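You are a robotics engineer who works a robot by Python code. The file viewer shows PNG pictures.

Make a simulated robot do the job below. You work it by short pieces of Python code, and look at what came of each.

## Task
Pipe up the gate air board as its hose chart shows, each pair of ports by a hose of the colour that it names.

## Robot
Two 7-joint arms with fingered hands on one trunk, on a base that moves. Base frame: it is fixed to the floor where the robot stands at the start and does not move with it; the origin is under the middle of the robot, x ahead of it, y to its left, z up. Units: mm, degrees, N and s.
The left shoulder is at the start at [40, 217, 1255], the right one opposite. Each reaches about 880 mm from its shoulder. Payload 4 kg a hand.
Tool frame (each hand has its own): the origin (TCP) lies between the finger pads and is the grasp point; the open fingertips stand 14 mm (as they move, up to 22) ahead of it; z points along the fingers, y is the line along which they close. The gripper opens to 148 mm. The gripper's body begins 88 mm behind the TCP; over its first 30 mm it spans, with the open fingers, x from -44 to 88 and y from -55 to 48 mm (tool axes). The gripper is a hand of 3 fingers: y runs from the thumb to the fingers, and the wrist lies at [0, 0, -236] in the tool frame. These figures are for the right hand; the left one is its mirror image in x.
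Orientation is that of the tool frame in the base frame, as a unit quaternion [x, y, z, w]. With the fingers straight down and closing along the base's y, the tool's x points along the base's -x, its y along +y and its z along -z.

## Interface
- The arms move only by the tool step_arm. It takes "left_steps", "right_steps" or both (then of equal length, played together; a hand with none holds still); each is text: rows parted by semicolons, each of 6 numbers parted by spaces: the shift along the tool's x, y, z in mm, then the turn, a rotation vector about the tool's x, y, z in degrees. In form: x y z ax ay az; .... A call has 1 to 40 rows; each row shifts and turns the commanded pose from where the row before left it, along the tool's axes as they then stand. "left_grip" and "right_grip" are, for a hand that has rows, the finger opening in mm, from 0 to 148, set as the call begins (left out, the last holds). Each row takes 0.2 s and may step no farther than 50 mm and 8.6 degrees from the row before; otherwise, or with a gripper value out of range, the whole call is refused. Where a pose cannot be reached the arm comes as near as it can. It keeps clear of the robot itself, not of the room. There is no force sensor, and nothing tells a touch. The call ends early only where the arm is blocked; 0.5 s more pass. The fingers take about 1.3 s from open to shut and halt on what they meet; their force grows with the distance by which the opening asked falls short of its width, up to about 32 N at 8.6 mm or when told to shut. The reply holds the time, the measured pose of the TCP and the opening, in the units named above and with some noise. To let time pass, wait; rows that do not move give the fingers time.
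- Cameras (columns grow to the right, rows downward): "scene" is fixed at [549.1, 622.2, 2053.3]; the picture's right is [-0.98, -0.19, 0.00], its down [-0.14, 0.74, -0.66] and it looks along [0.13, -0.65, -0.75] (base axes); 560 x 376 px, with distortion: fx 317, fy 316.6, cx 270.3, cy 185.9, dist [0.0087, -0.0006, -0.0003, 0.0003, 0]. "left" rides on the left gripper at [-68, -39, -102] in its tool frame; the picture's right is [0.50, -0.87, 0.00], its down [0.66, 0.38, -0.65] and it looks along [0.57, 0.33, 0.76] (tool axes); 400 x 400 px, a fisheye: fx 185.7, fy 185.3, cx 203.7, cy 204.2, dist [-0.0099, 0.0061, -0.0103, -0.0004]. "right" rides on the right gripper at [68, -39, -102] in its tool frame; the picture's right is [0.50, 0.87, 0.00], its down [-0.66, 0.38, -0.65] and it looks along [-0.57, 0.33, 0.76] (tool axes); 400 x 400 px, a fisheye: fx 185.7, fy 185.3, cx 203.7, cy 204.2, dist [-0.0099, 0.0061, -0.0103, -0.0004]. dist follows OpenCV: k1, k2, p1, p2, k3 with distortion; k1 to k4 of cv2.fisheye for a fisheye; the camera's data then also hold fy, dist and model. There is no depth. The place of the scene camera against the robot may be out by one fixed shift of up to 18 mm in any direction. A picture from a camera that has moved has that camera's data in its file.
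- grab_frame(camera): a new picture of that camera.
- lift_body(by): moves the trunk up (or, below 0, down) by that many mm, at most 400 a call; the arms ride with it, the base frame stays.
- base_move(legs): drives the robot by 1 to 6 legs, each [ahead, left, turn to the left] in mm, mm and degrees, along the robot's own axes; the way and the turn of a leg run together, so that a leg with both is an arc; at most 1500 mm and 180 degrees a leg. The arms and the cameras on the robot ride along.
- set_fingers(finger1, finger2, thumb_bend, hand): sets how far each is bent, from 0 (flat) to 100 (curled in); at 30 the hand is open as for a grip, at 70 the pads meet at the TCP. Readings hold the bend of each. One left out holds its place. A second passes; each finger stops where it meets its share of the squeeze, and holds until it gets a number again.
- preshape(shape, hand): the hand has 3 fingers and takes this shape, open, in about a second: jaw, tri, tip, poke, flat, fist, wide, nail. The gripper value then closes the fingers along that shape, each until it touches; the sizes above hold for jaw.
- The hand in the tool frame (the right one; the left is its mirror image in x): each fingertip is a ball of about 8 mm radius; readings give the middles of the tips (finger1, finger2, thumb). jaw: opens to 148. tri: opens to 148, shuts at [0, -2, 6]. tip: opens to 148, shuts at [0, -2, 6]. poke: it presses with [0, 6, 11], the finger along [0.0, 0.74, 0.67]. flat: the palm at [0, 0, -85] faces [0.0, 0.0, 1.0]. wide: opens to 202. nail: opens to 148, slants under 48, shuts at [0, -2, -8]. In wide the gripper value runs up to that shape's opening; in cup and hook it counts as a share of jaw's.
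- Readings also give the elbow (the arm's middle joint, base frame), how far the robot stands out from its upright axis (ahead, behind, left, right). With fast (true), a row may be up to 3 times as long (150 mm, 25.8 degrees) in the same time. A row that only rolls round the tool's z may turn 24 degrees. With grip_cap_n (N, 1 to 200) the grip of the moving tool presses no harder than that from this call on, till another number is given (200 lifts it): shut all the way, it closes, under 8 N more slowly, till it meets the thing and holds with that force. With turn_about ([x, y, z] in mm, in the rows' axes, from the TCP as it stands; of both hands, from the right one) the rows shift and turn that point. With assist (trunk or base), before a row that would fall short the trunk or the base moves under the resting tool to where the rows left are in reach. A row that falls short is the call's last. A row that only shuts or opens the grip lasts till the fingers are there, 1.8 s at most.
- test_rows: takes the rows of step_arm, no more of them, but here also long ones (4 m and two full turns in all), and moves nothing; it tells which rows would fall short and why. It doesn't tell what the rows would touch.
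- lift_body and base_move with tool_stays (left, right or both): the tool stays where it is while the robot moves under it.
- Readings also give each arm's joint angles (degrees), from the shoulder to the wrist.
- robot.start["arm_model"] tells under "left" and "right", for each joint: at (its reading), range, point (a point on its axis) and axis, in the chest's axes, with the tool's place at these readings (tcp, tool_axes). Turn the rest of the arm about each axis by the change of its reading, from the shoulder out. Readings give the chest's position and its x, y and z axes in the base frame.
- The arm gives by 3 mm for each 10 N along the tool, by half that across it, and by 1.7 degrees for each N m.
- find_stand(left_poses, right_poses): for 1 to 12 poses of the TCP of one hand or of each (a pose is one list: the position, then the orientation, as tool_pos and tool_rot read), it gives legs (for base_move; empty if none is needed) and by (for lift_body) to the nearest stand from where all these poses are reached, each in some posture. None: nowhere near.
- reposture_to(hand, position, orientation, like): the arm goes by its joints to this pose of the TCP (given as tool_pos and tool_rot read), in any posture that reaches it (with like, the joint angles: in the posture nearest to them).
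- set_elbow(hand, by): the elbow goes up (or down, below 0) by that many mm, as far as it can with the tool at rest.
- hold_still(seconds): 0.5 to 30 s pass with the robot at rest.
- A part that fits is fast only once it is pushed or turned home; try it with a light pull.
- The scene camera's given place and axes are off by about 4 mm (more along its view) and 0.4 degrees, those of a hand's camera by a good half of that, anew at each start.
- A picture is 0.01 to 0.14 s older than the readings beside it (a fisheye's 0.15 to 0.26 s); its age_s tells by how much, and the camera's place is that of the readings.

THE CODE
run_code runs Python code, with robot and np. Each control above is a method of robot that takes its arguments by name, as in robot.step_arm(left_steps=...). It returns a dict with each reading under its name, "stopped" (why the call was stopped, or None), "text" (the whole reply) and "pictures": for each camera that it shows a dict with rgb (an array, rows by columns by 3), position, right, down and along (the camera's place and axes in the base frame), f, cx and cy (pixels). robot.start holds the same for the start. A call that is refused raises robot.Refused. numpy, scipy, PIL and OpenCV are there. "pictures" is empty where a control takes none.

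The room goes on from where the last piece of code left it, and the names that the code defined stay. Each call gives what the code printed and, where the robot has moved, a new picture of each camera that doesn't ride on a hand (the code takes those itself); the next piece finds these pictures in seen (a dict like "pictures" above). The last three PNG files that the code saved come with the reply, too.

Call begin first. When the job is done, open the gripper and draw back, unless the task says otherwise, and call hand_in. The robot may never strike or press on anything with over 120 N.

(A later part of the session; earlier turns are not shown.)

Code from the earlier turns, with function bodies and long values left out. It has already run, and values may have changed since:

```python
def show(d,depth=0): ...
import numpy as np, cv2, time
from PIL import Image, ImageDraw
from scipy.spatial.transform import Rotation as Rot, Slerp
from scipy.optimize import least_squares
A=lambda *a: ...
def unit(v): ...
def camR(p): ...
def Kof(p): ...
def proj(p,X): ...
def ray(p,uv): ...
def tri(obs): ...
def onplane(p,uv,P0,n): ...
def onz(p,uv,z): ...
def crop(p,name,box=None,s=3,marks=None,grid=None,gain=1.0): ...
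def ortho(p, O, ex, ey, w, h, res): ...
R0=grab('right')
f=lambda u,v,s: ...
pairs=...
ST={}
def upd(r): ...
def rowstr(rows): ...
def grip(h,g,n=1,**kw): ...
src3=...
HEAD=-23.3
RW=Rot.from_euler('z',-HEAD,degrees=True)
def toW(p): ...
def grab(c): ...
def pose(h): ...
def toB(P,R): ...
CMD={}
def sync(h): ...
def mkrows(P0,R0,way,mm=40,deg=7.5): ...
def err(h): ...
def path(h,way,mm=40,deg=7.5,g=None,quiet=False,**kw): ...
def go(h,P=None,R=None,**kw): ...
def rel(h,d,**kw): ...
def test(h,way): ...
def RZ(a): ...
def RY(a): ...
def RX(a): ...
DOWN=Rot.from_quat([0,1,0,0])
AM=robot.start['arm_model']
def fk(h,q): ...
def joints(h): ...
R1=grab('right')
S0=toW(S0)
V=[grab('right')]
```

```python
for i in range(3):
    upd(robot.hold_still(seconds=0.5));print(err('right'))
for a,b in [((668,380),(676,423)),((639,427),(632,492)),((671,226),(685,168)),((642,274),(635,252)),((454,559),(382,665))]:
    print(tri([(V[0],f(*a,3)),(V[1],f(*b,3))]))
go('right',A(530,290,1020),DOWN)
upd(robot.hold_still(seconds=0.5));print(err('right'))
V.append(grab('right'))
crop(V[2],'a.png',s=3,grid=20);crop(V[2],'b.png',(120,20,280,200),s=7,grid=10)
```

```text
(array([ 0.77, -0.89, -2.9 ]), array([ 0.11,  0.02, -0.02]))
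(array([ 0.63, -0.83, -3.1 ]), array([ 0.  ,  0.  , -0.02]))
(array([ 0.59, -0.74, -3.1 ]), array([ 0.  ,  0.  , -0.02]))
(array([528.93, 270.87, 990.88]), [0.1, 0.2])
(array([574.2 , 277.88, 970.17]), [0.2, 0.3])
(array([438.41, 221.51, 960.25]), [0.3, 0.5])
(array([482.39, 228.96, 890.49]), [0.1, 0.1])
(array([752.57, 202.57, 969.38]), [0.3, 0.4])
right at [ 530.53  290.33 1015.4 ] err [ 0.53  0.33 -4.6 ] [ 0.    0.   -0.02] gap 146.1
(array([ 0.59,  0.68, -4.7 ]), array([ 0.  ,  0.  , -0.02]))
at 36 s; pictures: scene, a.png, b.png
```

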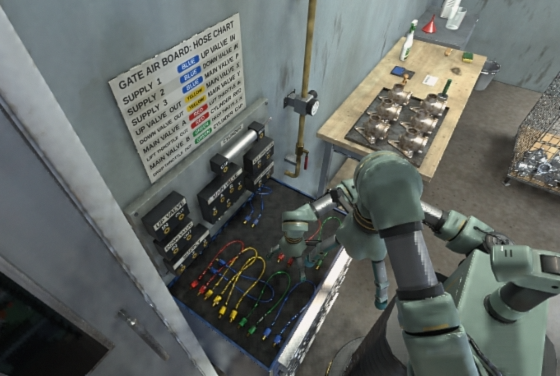

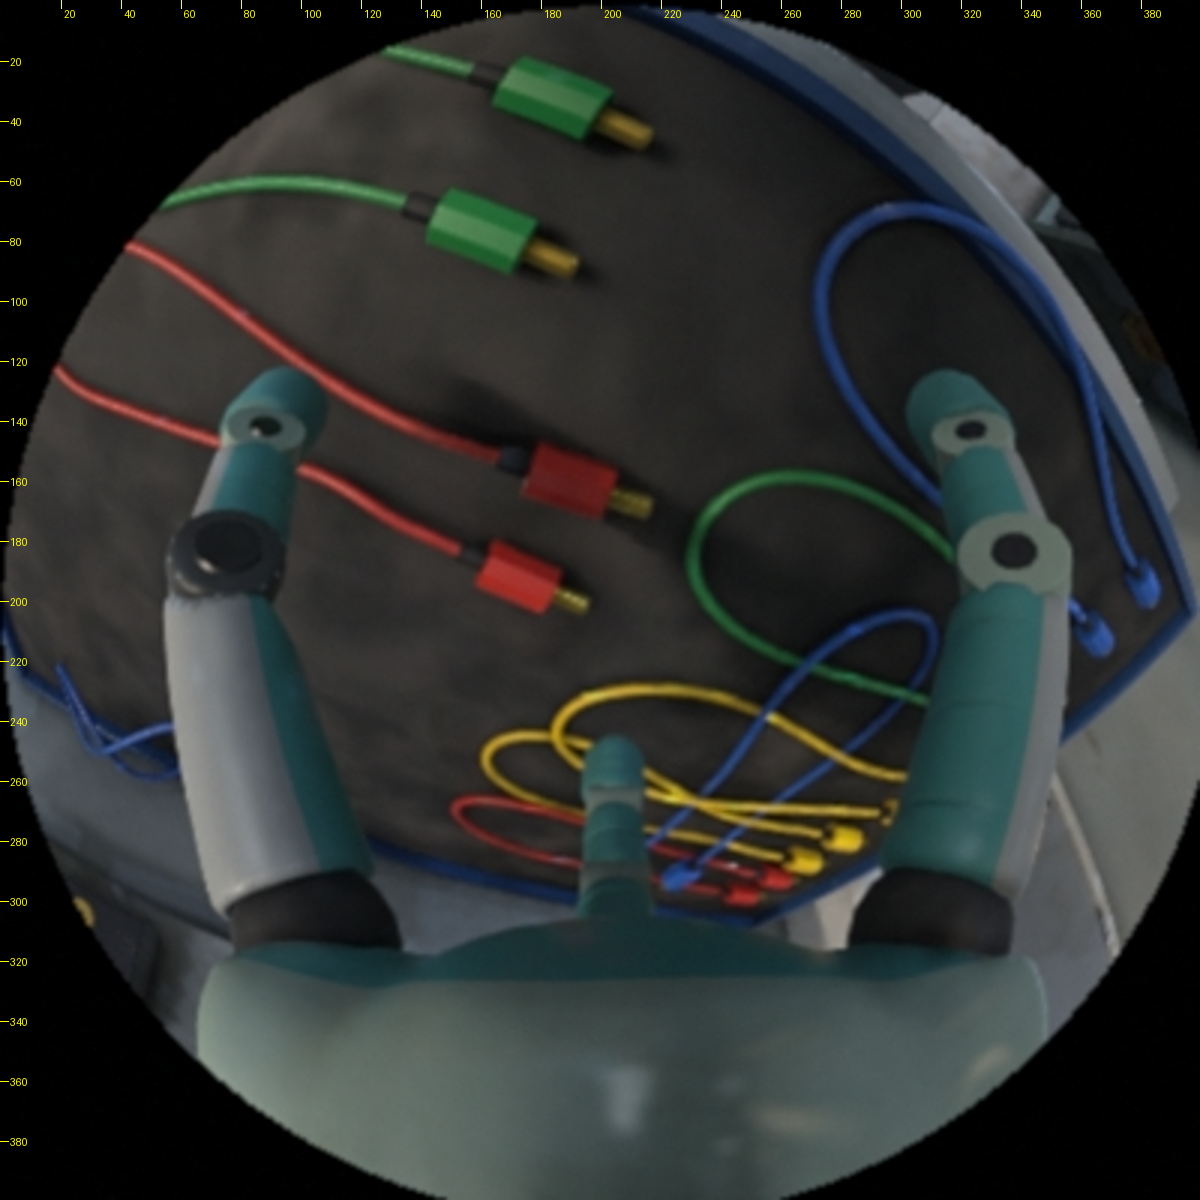

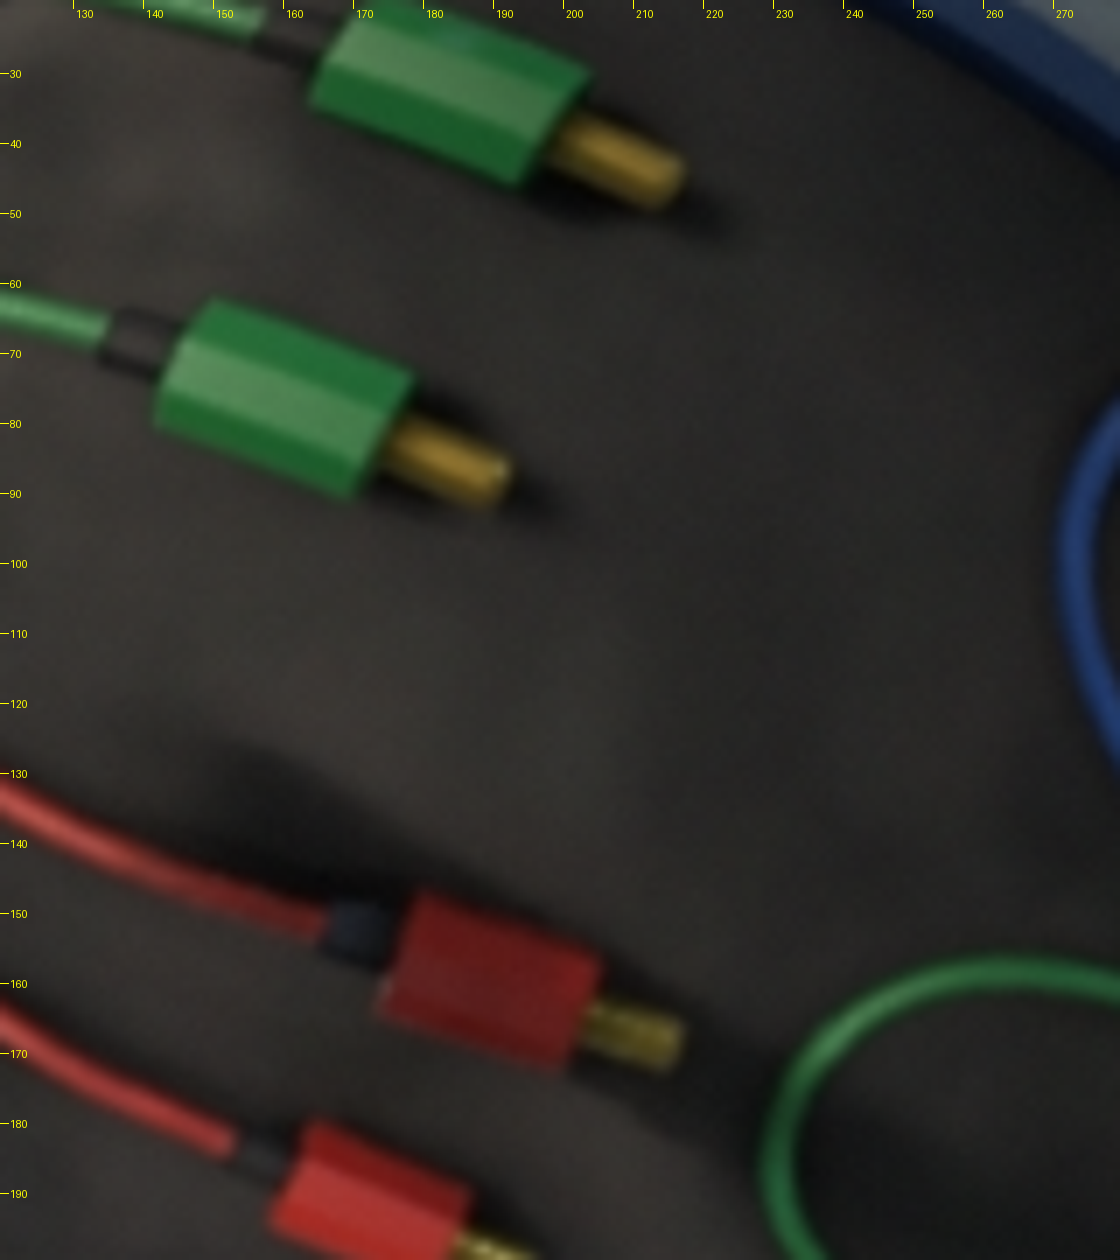

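```python
for a,b in [((571,480),(676,423)),((518,577),(632,492)),((552,98),(685,168)),((481,231),(635,252))]:
    print(tri([(V[2],f(*a,3)),(V[1],f(*b,3))]))
def ori(yaw=0,tilt=45,roll=0): return RZ(yaw)*RY(-tilt)*RZ(90)*DOWN*RZ(roll)
go('right',A(530,250,1150))
way=[(A(540,230,1200),ori(0,0)),(A(600,200,1250),ori(0,75))]
print(test('right',way))
```

```text
(array([535.76, 277.93, 966.39]), [0.1, 0.1])
(array([573.63, 278.04, 971.12]), [0.1, 0.0])
(array([440.33, 221.43, 971.59]), [0.6, 0.4])
(array([479.94, 223.48, 973.16]), [0.1, 0.1])
right at [ 537.02  250.98 1151.  ] err [7.02 0.98 1.  ] [ 0.11  0.02 -0.02] gap 146.1
every row is in reach
right fingertips at the last pose, as now bent (base frame): [[598.0, -117.0, 1208.0], [654.0, 13.0, 1208.0], [656.0, -65.0, 1327.0]]
at 37 s; pictures: scene
```

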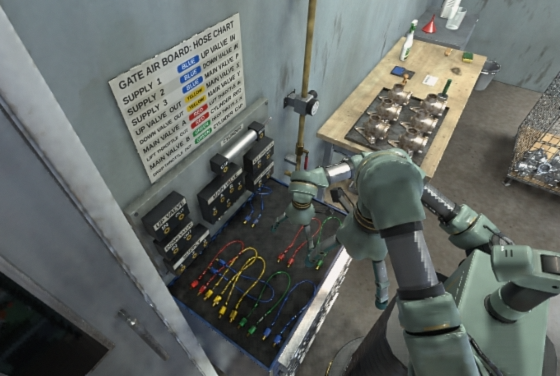

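```python
upd(robot.hold_still(seconds=0.5));print(err('right'))
path('right',way)
upd(robot.hold_still(seconds=0.5));print(err('right'));print(joints('right'),ST['chest position'])
B=[grab('right')]
crop(B[0],'a.png',s=3,grid=20)
```

```text
(array([6.68, 0.51, 0.9 ]), array([ 0.  ,  0.  , -0.02]))
right at [ 599.31  199.64 1249.  ] err [-0.69 -0.36 -1.  ] [-0.06  2.67  0.01] gap 146.1
(array([-0.44, -0.69, -1.3 ]), array([-0.11,  2.59, -0.03]))
[ 139.1    9.3 -141.8  118.1 -163.6   71.6  115.4] [88.9, 269.8, 1253.4]
at 44 s; pictures: scene, a.png
```

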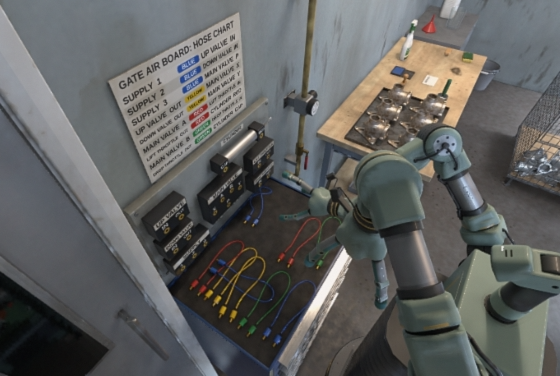

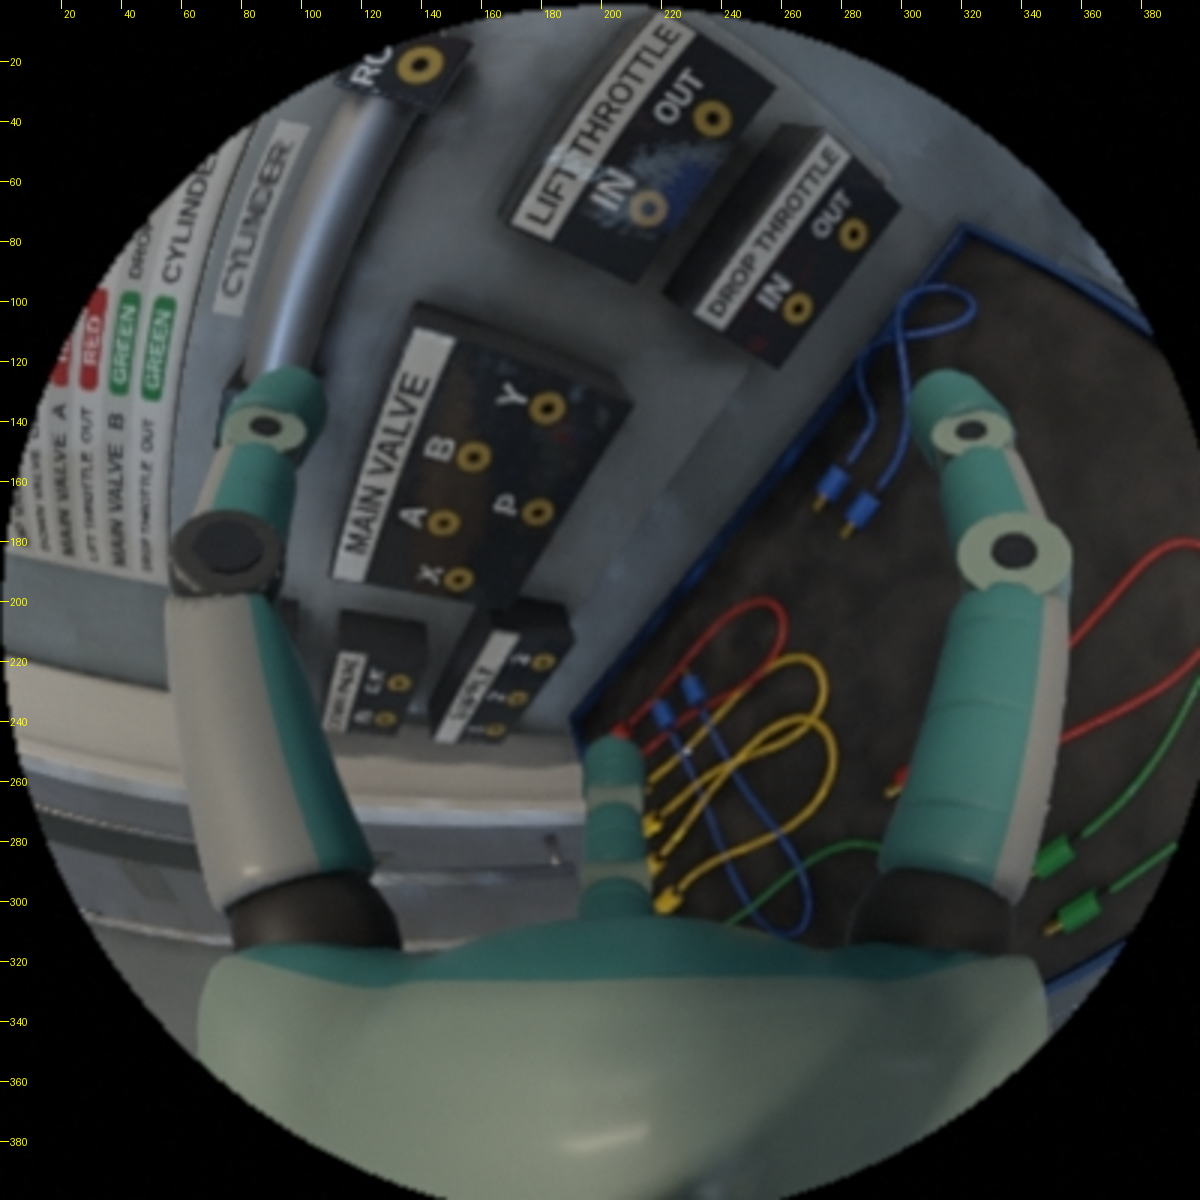

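```python
def settle(t=0.5): return upd(robot.hold_still(seconds=t))
for P,R in [((600,60,1200),ori(0,65)),((600,120,1400),ori(0,70)),((600,200,1620),ori(0,90)),((620,330,1650),ori(0,90))]:
    print(test('right',[(A(P),R)]).split('\n')[0])
    if not go('right',A(P),R): break
    settle();B.append(grab('right'));print(joints('right'))
I=[ortho(p,(830,700,1900),(0,-1,0),(0,0,-1),800,600,1) for p in B[-2:]]
Image.fromarray(np.hstack(I)).save('a.png')
I=[ortho(p,(772,650,1450),(0,-1,0),(0,0,-1),700,500,1) for p in B[:4]]
Image.fromarray(np.vstack([np.hstack(I[:2]),np.hstack(I[2:])])).save('b.png')
```

```text
every row is in reach
right at [ 598.13   55.73 1199.7 ] err [-1.87 -4.27 -0.3 ] [ 0.07  2.25 -0.17] gap 146.1
[ 135.1   36.3 -142.4  120.9 -162.7   61.1   96.5]
every row is in reach
right at [ 607.55  121.85 1399.3 ] err [ 7.55  1.85 -0.7 ] [-0.14  2.52 -0.14] gap 146.1
[ 145.4   30.  -124.5  104.9 -132.4   64.8   68.6]
every row is in reach
right at [ 613.5   204.11 1618.6 ] err [13.5   4.11 -1.4 ] [-0.2   2.65 -0.26] gap 146.1
[ 151.2   14.5 -117.5   77.8 -130.    63.2   60.1]
every row is in reach
right at [ 636.86  336.44 1648.2 ] err [16.86  6.44 -1.8 ] [-0.15  2.72 -0.31] gap 146.1
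[ 144.7   -9.1 -114.    42.4 -119.5   64.8   44.7]
at 53 s; pictures: scene, a.png, b.png
```

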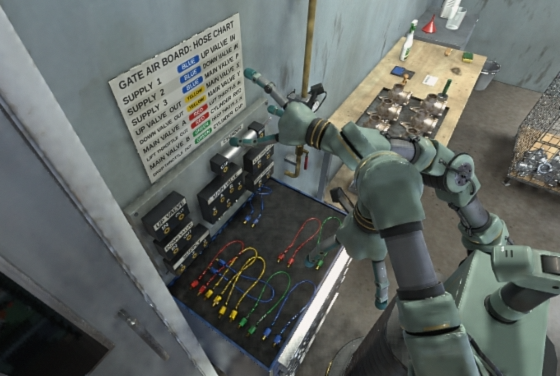

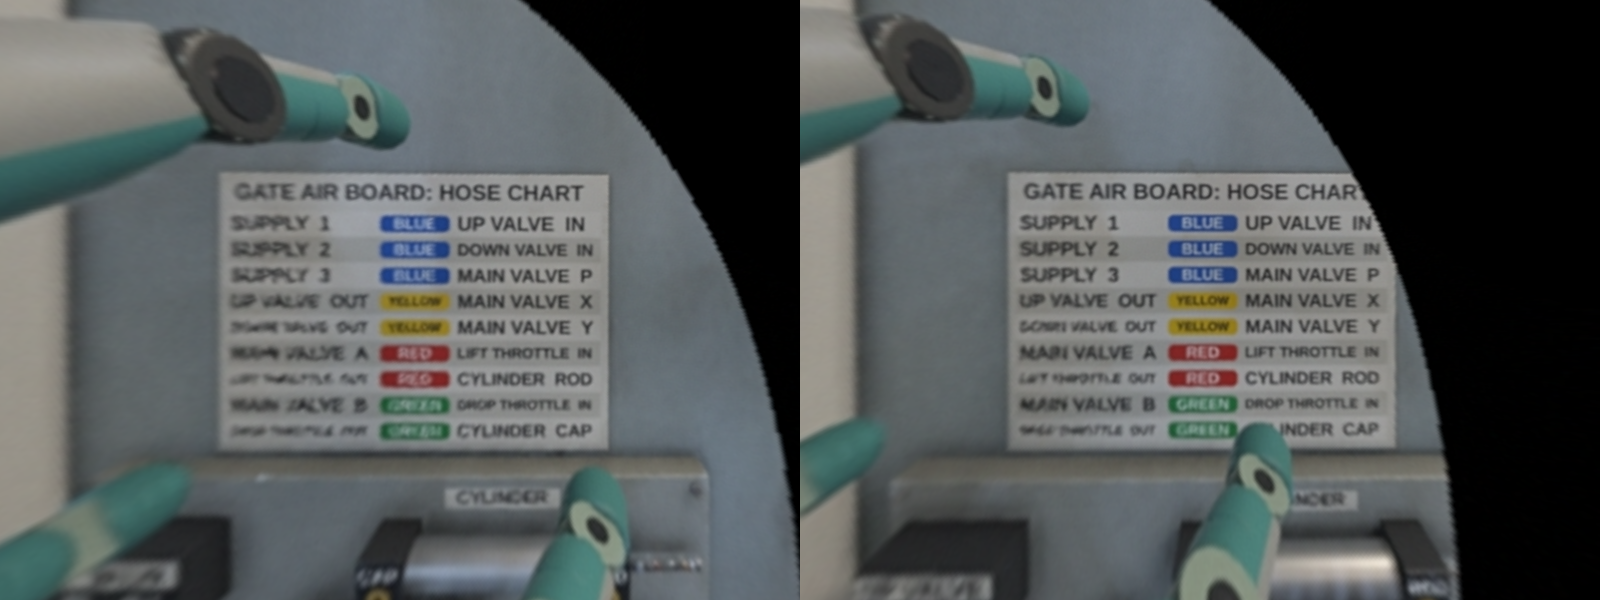

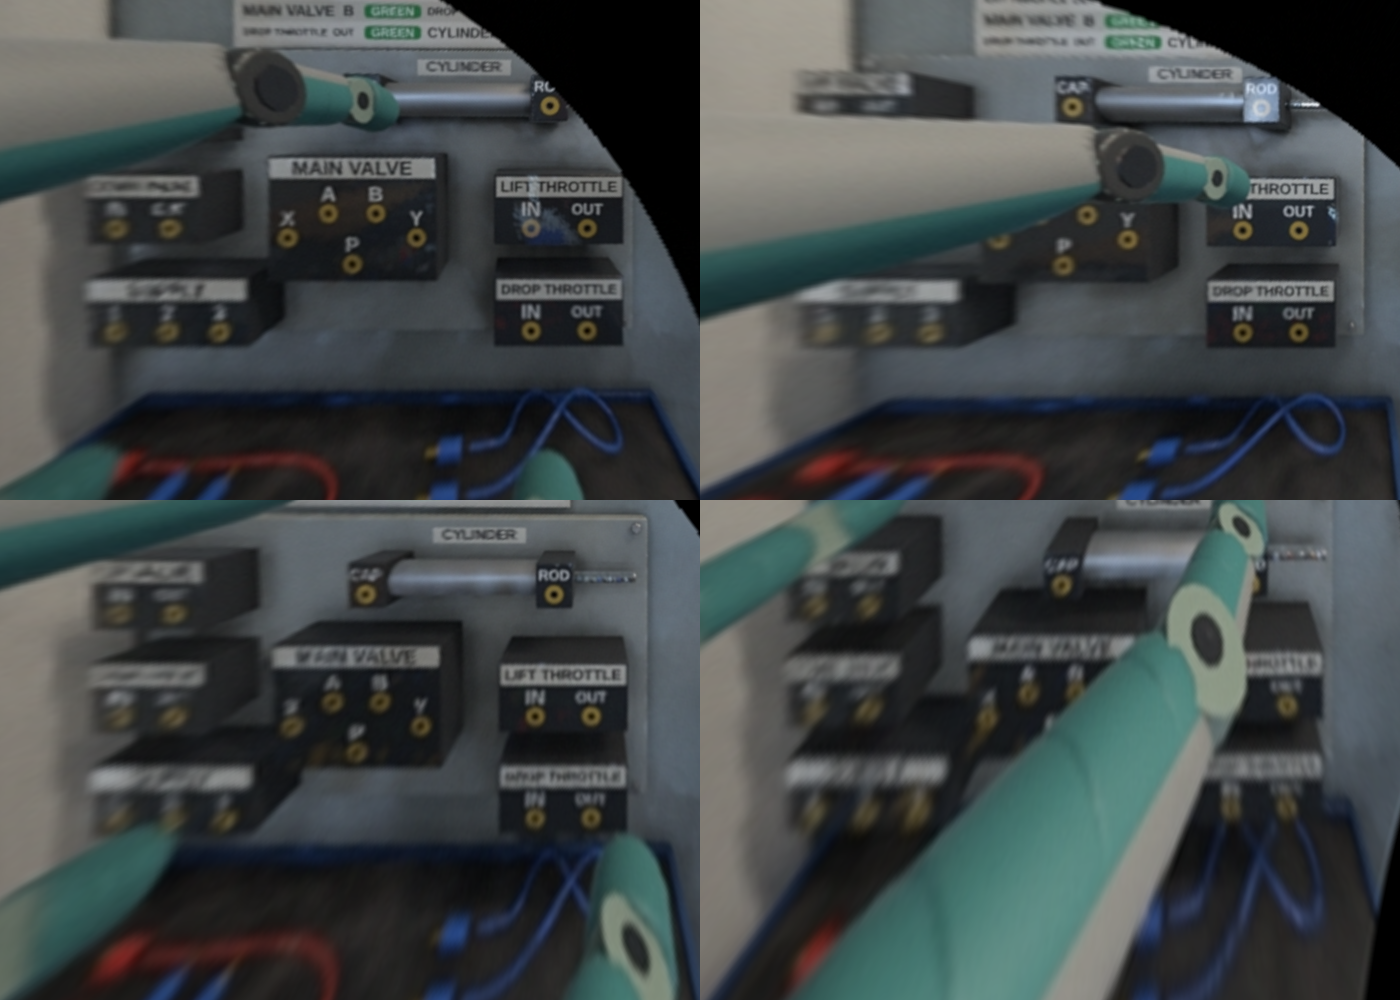

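```python
def mv(h,P=None,R=None,via=(),fix=True,**kw):
    if P is None: P=CMD[h][0]
    if R is None: R=CMD[h][1]
    sync(h)
    ok=path(h,list(via)+[(A(P),R)],quiet=True,**kw)
    if ok and fix:
        e=err(h)
        if np.linalg.norm(e[0])>1.5 or np.linalg.norm(e[1])>0.6:
            sync(h);ok=path(h,[(A(P),R)],quiet=True)
    e=err(h);print(h,'at',pose(h)[0],'err',e[0],e[1],'gap',ST[h+'_finger_gap'],'q',joints(h).round())
    return ok
mv('right',A(560,150,1400),ori(0,60),g=20)
settle()
p=grab('right');pl=grab('left');crop(p,'a.png',s=3,grid=20)
print(p['tips'])
def toT(p):
    P,R=p['pose'];q=dict(p)
    q['position']=R.inv().apply(p['position']-P)
    for k in('right','down','along'): q[k]=R.inv().apply(p[k])
    return q
q=toT(p);print(q['position'],q['right'],q['down'],q['along'])
print(proj(q,p['tips']))
```

```text
right at [ 558.39  141.95 1399.3 ] err [-1.61 -8.05 -0.7 ] [ 0.2  -0.45  0.28] gap 25.9
right at [ 561.25  151.23 1399.8 ] err [ 1.25  1.23 -0.2 ] [-0.14  0.07  0.34] gap 20.7 q [ 149.   27. -121.  106. -120.   70.   62.]
[[ 15.8   9.1   6.3]
 [-14.8   7.6   4.6]
 [  0.2 -18.    6.4]]
[  69.88  -39.98 -101.24] [ 0.5   0.87 -0.  ] [-0.66  0.38 -0.65] [-0.57  0.33  0.76]
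[[225.7  180.98]
 [202.05 209.87]
 [180.84 180.87]]
at 57 s; pictures: scene, a.png
```

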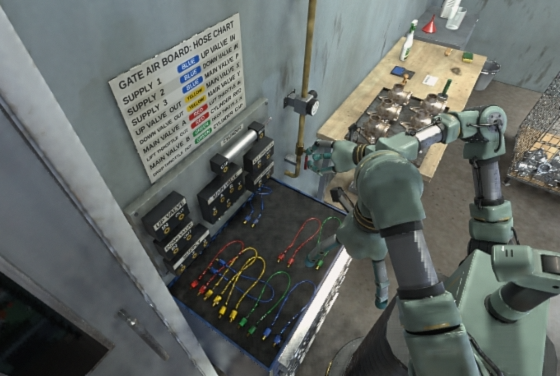

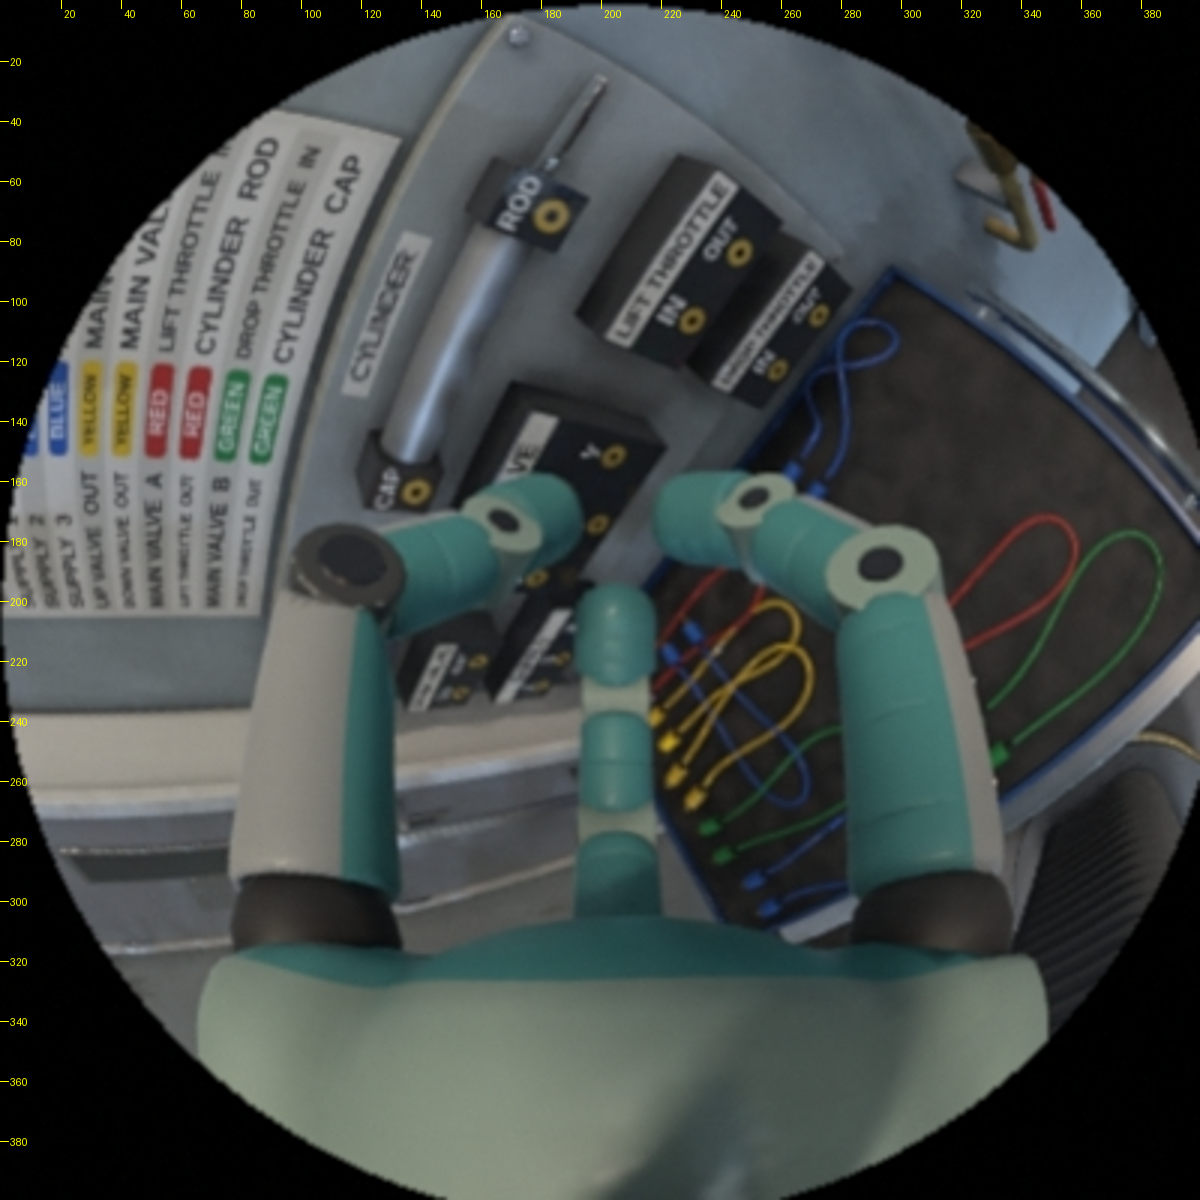

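```python
for p_ in V+B: 
    q_=toT(p_);print(q_['position'],q_['along'].round(3))
# thumb plane x=0
for nm,uv,off in [('tip',(181,170),0),('dip',(167.5,173),8),('pip',(117,186.5),10),('piptop',(97,186),5),('base',(105,305),0)]:
    print(nm,onplane(q,uv,[off,0,0],A(1,0,0)))
n1=A(0.5,-0.866,0)
for nm,uv,off in [('tip',(230,171),0),('dip',(251,165.5),8),('pip',(293,188),10),('base',(309,305),0)]:
    X=onplane(q,uv,n1*off,n1);print(nm,X,X@A(.866,.5,0))
qq=toT(V[2])
print(proj(qq,V[2]['tips']))
for nm,uv,off in [('tip',(95,135),0),('dip',(88,142),8),('pip',(75,182),10)]:
    print(nm,onplane(qq,uv,[off,0,0],A(1,0,0)))
```

```text
[ 68.32 -40.6  -99.85] [-0.57  0.33  0.76]
[  68.45  -40.28 -100.5 ] [-0.57  0.33  0.76]
[  67.29  -40.44 -101.3 ] [-0.57  0.33  0.76]
[  66.67  -38.15 -100.58] [-0.57  0.33  0.76]
[  68.59  -38.   -101.78] [-0.56  0.33  0.76]
[  67.83  -38.18 -103.25] [-0.57  0.33  0.76]
[  68.65  -38.53 -101.11] [-0.57  0.33  0.76]
[  69.46  -38.1  -102.77] [-0.57  0.33  0.76]
tip [  0.   -19.36  20.68]
dip [  8.   -29.94  -3.74]
pip [ 10.   -52.   -35.42]
piptop [  5.   -62.14 -35.41]
base [  0.   -39.65 -85.25]
tip [19.8  11.43 16.27] 22.861601638900925
dip [37.72 12.54 -1.77] 38.94051203440931
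pip [ 51.2   18.01 -37.54] 53.34156509923204
base [ 36.88  21.29 -86.26] 42.58070927410331
[[310.69 142.66]
 [205.56 253.22]
 [100.23 142.04]]
tip [  0.   -89.73  12.54]
dip [  8.   -82.99 -11.36]
pip [ 10.   -69.9  -46.37]
at 57 s; pictures: none, as the robot has not moved
```

```python
def orthoZ(p,x0,x1,y0,y1,z,res,name=None,grid=10,gain=1.0,marks=()):
    im=ortho(p,(x1,y1,z),(0,-1,0),(-1,0,0),y1-y0,x1-x0,res)
    if gain!=1: im=(255*(im/255.)**(1/gain)).astype(np.uint8)
    I=Image.fromarray(im);D=ImageDraw.Draw(I)
    for y in range(int(np.ceil(y0/grid))*grid,int(y1),grid):
        u=(y1-y)/res;D.line([(u,0),(u,8)],fill='yellow');D.text((u+2,8),str(y),fill='yellow')
    for x in range(int(np.ceil(x0/grid))*grid,int(x1),grid):
        v=(x1-x)/res;D.line([(0,v),(8,v)],fill='yellow');D.text((10,v-5),str(x),fill='yellow')
    for m in marks:
        u=(y1-m[1])/res;v=(x1-m[0])/res;D.line([(u-5,v),(u+5,v)],fill='magenta');D.line([(u,v-5),(u,v+5)],fill='magenta')
    if name:I.save(name)
    return I
orthoZ(V[2],420,600,180,320,971,0.15,'a.png',gain=1.3)
orthoZ(V[0],380,850,-60,630,968,0.5,'b.png',grid=50,gain=1.3)
```

```text
at 57 s; pictures: a.png, b.png
```

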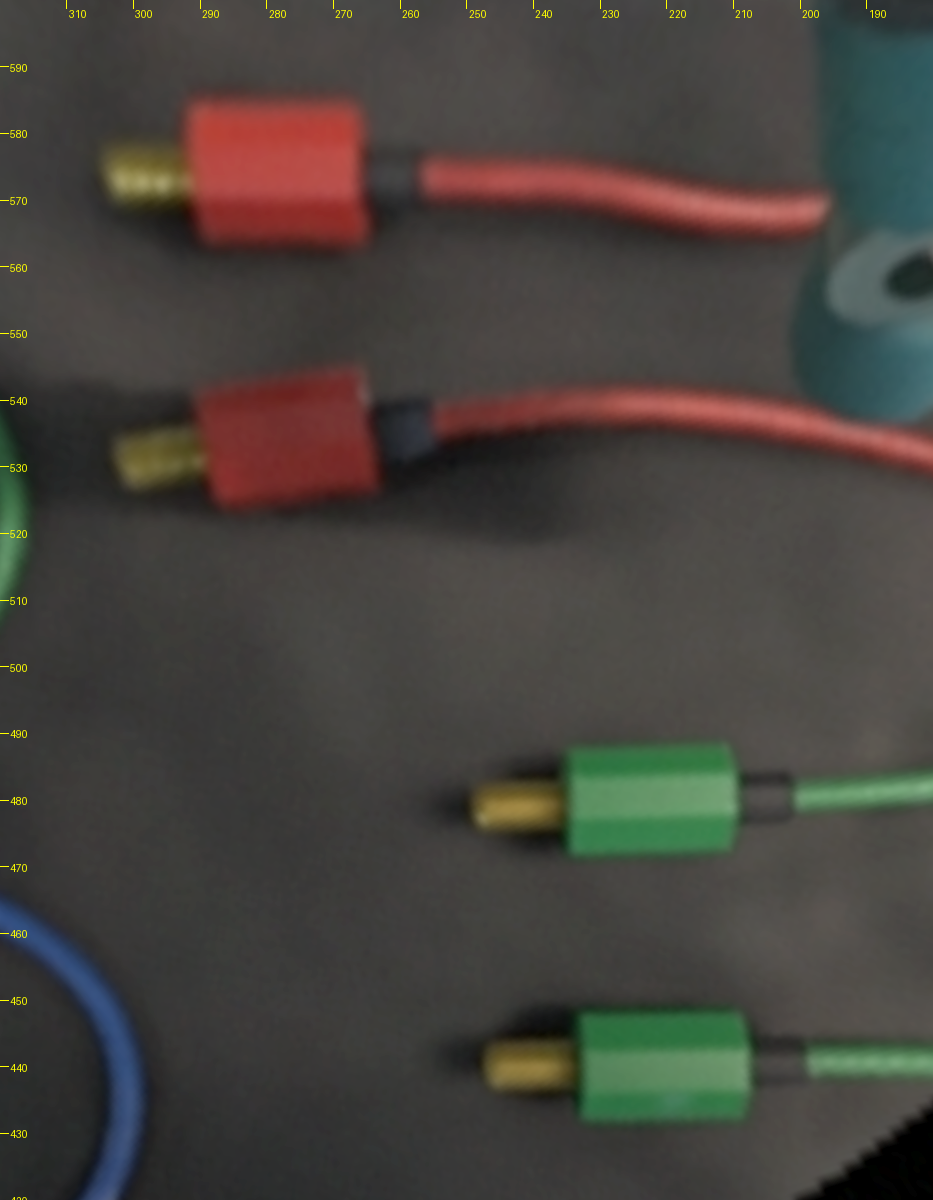

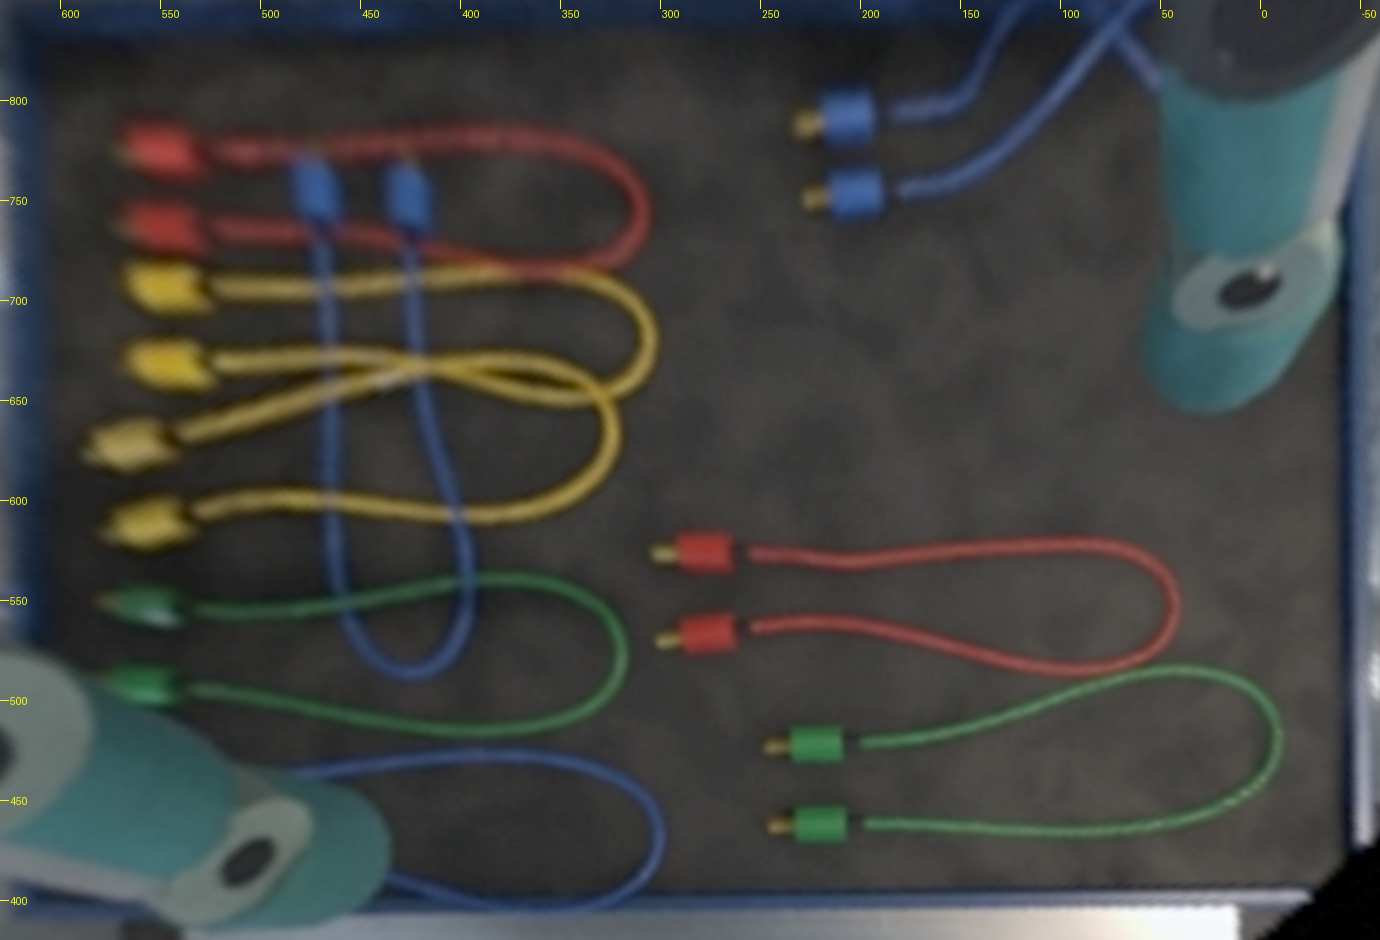

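```python
src4=r'''
def ring(p,X,rad=14,res=0.25,search=7):
    # centre of the brass ring near X, found in the picture rectified to the board plane
    im=ortho(p,(X[0],X[1]+rad+search,X[2]+rad+search),(0,-1,0),(0,0,-1),2*(rad+search)+res,2*(rad+search)+res,res).astype(np.float32)
    y=(im[...,0]+im[...,1])/2-im[...,2]
    n=int(rad/res);g=np.hypot(*np.meshgrid(np.arange(-n,n+1),np.arange(-n,n+1)))*res
    T=cv2.GaussianBlur(((g>4)&(g<9)).astype(np.float32),(0,0),1.0/res)
    c=cv2.matchTemplate(y,T,cv2.TM_CCOEFF_NORMED)
    i,j=np.unravel_index(c.argmax(),c.shape)
    Y=A(X[0],X[1]+search-j*res,X[2]+search-i*res)
    return proj(p,Y)[0],float(c.max()),Y
def ik(h,P,R,q0,w=0.02,qref=None):
    lo,hi=A(AM[h]['range']).T
    if qref is None: qref=q0
    def fn(q):
        p,r,_,_=fk(h,q)
        return np.r_[p-P,4*(r*R.inv()).as_rotvec(degrees=True),w*(q-qref)]
    s=least_squares(fn,np.clip(q0,lo+3.1,hi-3.1),bounds=(lo+3,hi-3),max_nfev=60)
    return s.x,np.linalg.norm(s.fun[:6])
'''
open('lib4.py','w').write(src4); exec(src4)
PORT={'S1':(535,1118),'S2':(484,1118),'S3':(431,1118),'DRI':(119,1118),'DRO':(62,1118),'P':(298,1186),'X':(362,1212),'Y':(234,1212),
'DNI':(535,1221),'DNO':(480,1221),'LI':(119,1221),'LO':(62,1221),'A':(322,1236),'B':(274,1236),'UI':(535,1335),'UO':(480,1335),'CAP':(280,1344),'ROD':(100,1344)}
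PORT={k:A(772,*v) for k,v in PORT.items()}
B.append(p)
for k,X in PORT.items():
    obs=[]
    for p_ in B[:3]+[p]+V[:2]:
        uv,c,Y=ring(p_,X,search=16)
        if c>0.7: obs.append((p_,uv))
    if len(obs)>1: print(k,len(obs),tri(obs))
rng=np.random.default_rng(0)
lo,hi=A(AM['right']['range']).T
sol=[]
for i in range(25):
    q,e=ik('right',A(745,200,1200),ori(0,55),lo+(hi-lo)*rng.random(7),qref=(lo+hi)/2)
    if e<1 and not any(np.abs(q-s).max()<10 for s in sol): sol.append(q);print(q.round(),fk('right',q)[2][3])
```

```text
S1 2 (array([ 797.82,  578.56, 1094.37]), [1.0, 1.0])
S2 2 (array([ 797.52,  519.56, 1095.  ]), [1.1, 1.1])
S3 3 (array([ 790.48,  454.14, 1102.32]), [0.7, 0.8, 1.6])
DRI 5 (array([ 793.32,  118.02, 1103.18]), [0.1, 0.3, 1.0, 0.7, 0.7])
DRO 5 (array([ 793.65,   57.32, 1103.29]), [0.0, 0.3, 0.9, 0.7, 0.7])
P 5 (array([ 791.61,  311.02, 1175.85]), [0.3, 0.9, 0.8, 1.0, 1.6])
X 3 (array([ 788.64,  377.23, 1206.79]), [0.2, 0.6, 0.5])
Y 5 (array([ 792.13,  241.8 , 1204.09]), [0.4, 0.5, 0.6, 1.0, 1.1])
DNI 2 (array([ 800.66,  580.63, 1208.91]), [0.8, 0.8])
DNO 3 (array([ 795.96,  513.46, 1210.46]), [1.0, 0.9, 1.2])
LI 4 (array([ 792.19,  118.17, 1215.18]), [0.2, 0.3, 1.0, 0.8])
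LO 5 (array([ 792.23,   57.2 , 1214.71]), [0.4, 0.3, 1.2, 0.8, 1.2])
A 3 (array([ 792.84,  338.65, 1228.6 ]), [1.1, 0.5, 1.3])
B 4 (array([ 792.38,  286.97, 1230.41]), [0.7, 0.6, 0.4, 0.9])
CAP 3 (array([ 789.42,  298.53, 1348.05]), [0.2, 0.8, 0.7])
ROD 5 (array([ 790.61,   97.51, 1347.52]), [0.5, 0.4, 1.2, 0.7, 0.4])
[ 68. -16.  -1.  70. 134. 100. -25.] [ 347.25  163.95 1148.43]
[ 102.   16.  -98.   70. -146.   72.   47.] [ 363.39   -6.05 1328.29]
[  82.   11.  -57.   70.   57.  -94. -106.] [ 373.24   17.02 1222.48]
at 57 s; pictures: none, as the robot has not moved
```

```python
poses=[((765,300,1200),ori(0,55)),((765,60,1100),ori(0,55)),((765,100,1345),ori(0,55)),((650,200,1100),ori(30,55)),((570,280,971),ori(90,50)),((440,220,971),ori(90,50)),((750,200,971),ori(90,50)),((600,200,971),ori(0,50)),((600,100,971),ori(-40,50)),((600,250,971),ori(130,50)),((600,200,971),ori(0,0))]
for q0 in (A(102,16,-98,70,-146,72,47),A(82,11,-57,70,57,-94,-106),A(82,11,-57,70,57,-94,134)):
    print()
    for P,R in poses:
        q,e=ik('right',A(P),R,q0);print(P,q.round(),round(e,1),fk('right',q)[2][3].round())
```

```text
(765, 300, 1200) [ 101.   -2.  -96.   48. -143.   70.   43.] 0.0 [ 369.  108. 1318.]
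(765, 60, 1100) [  92.   30.  -97.   71. -147.   55.   46.] 0.0 [ 341.  -96. 1260.]
(765, 100, 1345) [ 112.   19.  -91.   52. -130.   74.   17.] 0.0 [ 340.  -26. 1388.]
(650, 200, 1100) [  92.   36.  -97.   98. -142.   48.   40.] 0.0 [ 325. -125. 1262.]
(570, 280, 971) [ 66.  22. -67.  65. -94.  75. -83.] 0.0 [ 334.  -50. 1124.]
(440, 220, 971) [ 63.  45. -75. 104. -91.  59. -62.] 0.0 [ 262. -175. 1134.]
(750, 200, 971) [  80.    7.  -93.   11.  -61.   80. -119.] 74.8 [ 371.   46. 1187.]
(600, 200, 971) [ 108.    7. -144.  102. -161.   62.  114.] 6.8 [ 365.   39. 1345.]
(600, 100, 971) [  96.   14. -125.   92. -161.  103.   99.] 0.0 [ 371.   -1. 1274.]
(600, 250, 971) [  80.    1.  -96.   11.  -83.  118. -159.] 51.8 [ 371.   85. 1191.]
(600, 200, 971) [  88.    9.  -97.   52. -117.  100.   12.] 0.0 [ 376.   36. 1239.]

(765, 300, 1200) [  87.   -5.  -60.   48.   51.  -84. -108.] 0.0 [ 373.  122. 1253.]
(765, 60, 1100) [  72.   26.  -57.   71.   53.  -73. -120.] 0.0 [ 338.  -76. 1165.]
(765, 100, 1345) [  97.   14.  -49.   52.   68.  -94. -126.] 0.0 [ 366.   -1. 1321.]
(650, 200, 1100) [  66.   30.  -56.   98.   67.  -75. -131.] 0.0 [ 317.  -99. 1136.]
(570, 280, 971) [  96.   17. -135.   65.   -8.   48. -114.] 0.0 [ 367.  -22. 1272.]
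(440, 220, 971) [  30.    5.   -1.  104.  128. -153. -169.] 0.0 [218.  33. 954.]
(750, 200, 971) [  83.    6. -137.   11.  -14.   78. -123.] 74.8 [ 371.   46. 1187.]
(600, 200, 971) [  53.   21.  -63.  104.   45. -104.  -84.] 0.0 [ 299.  -43. 1055.]
(600, 100, 971) [  45.    9.  -43.   92.   39. -138.  -59.] 0.0 [ 285.   29. 1013.]
(600, 250, 971) [  81.    1. -106.   11.  -73.  117. -159.] 51.8 [ 371.   85. 1191.]
(600, 200, 971) [  74.    6.  -60.   52.  104. -126.  -97.] 0.0 [ 367.   50. 1170.]

(765, 300, 1200) [ 107.  -20.  144.   27. -106.  -41.  169.] 84.2 [ 352.  172. 1336.]
(765, 60, 1100) [ 66. -20.  43.  70.  -1. -79. 169.] 8.7 [ 341.  169. 1135.]
(765, 100, 1345) [127. -20. 134.  52. -98. -47. 163.] 0.2 [ 303.  168. 1451.]
(650, 200, 1100) [  48.  -20.   22.   94.   45. -110.  169.] 38.6 [ 287.  178. 1043.]
(570, 280, 971) [ 56.  16. -41.  65. 114. -94. 148.] 0.0 [ 320.  -15. 1074.]
(440, 220, 971) [ 49.  40. -53. 104. 116. -76. 158.] 0.0 [ 244. -153. 1073.]
(750, 200, 971) [ 75.   5. -27.  11. 102. -88. 112.] 74.7 [ 371.   46. 1187.]
(600, 200, 971) [ 20. -20.  10. 104.  23. -74. 169.] 88.0 [158. 184. 941.]
(600, 100, 971) [ 20. -20.  23. 103.  12. -56. 169.] 167.7 [158. 178. 939.]
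(600, 250, 971) [  77.   -0.  -45.   11.  130. -126.  108.] 51.8 [ 371.   85. 1191.]
(600, 200, 971) [104. -20. 144.  57. -99. -74. 169.] 68.4 [ 357.  172. 1313.]
at 57 s; pictures: none, as the robot has not moved
```

```python
sync('right');grip('right',148)
C=[]
views=[((660,200,1280),ori(0,65)),((690,120,1200),ori(0,65)),((690,80,1130),ori(0,60,-40)),((690,230,1200),ori(10,65,-70)),((690,300,1300),ori(15,70,-110)),((690,380,1230),ori(25,70,-60)),((690,420,1150),ori(30,65,0)),((680,430,1330),ori(30,75,10)),((690,290,1220),ori(0,60,20)),((600,250,1200),ori(10,55,0))]
for P,R in views:
    sync('right');t=test('right',[(A(P),R)]).split('\n')[0]
    if 'every row' not in t: print(P,t);continue
    if not mv('right',A(P),R,fix=False): break
    settle();C.append(grab('right'))
I=[ortho(p,(792,650,1420),(0,-1,0),(0,0,-1),660,380,1.25) for p in C]
while len(I)%3: I.append(I[0]*0)
Image.fromarray(np.vstack([np.hstack(I[i:i+3]) for i in range(0,len(I),3)])).save('a.png')
```

```text
right at [ 661.02  201.71 1277.8 ] err [ 1.02  1.71 -2.2 ] [ 0.02  0.19 -0.18] gap 147.4 q [ 129.   17. -125.   99. -145.   66.   83.]
right at [ 691.2   119.77 1200.  ] err [ 1.2  -0.23 -0.  ] [ 0.02  0.19 -0.18] gap 147.4 q [ 120.   27. -128.   99. -158.   60.   87.]
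right at [ 688.87   78.15 1127.7 ] err [-1.13 -1.85 -2.3 ] [ 0.02 -0.24  0.23] gap 147.4 q [ 114.   32. -129.   99. -160.   55.   46.]
right at [ 690.46  229.42 1199.5 ] err [ 0.46 -0.58 -0.5 ] [-0.06  0.19 -0.02] gap 147.4 q [ 121.   16. -129.   95. -155.   52.   22.]
right at [ 689.41  302.9  1299.6 ] err [-0.59  2.9  -0.4 ] [ 0.05  0.19 -0.15] gap 147.4 q [ 130.    7. -130.   87. -143.   43.  -18.]
right at [ 689.64  377.47 1231.2 ] err [-0.36 -2.53  1.2 ] [ 0.   -0.36  0.16] gap 147.4 q [ 109.    8. -110.   83. -157.   49.   16.]
right at [ 688.83  419.8  1151.8 ] err [-1.17 -0.2   1.8 ] [-0.37  0.2   0.16] gap 147.4 q [  90.    5.  -89.   75. -158.   54.   48.]
right at [ 680.9   430.87 1328.  ] err [ 0.9   0.87 -2.  ] [ 0.46  0.05 -0.05] gap 147.4 q [ 100.    4.  -79.   76. -157.   59.   53.]
right at [ 691.47  288.76 1222.2 ] err [ 1.47 -1.24  2.2 ] [ 0.11 -0.02  0.04] gap 147.4 q [ 111.    8. -107.   82. -151.   79.   86.]
right at [ 601.13  249.52 1197.5 ] err [ 1.13 -0.48 -2.5 ] [ 0.17 -0.05  0.01] gap 147.4 q [ 118.   21. -112.  108. -148.   74.   72.]
at 83 s; pictures: scene, a.png
```

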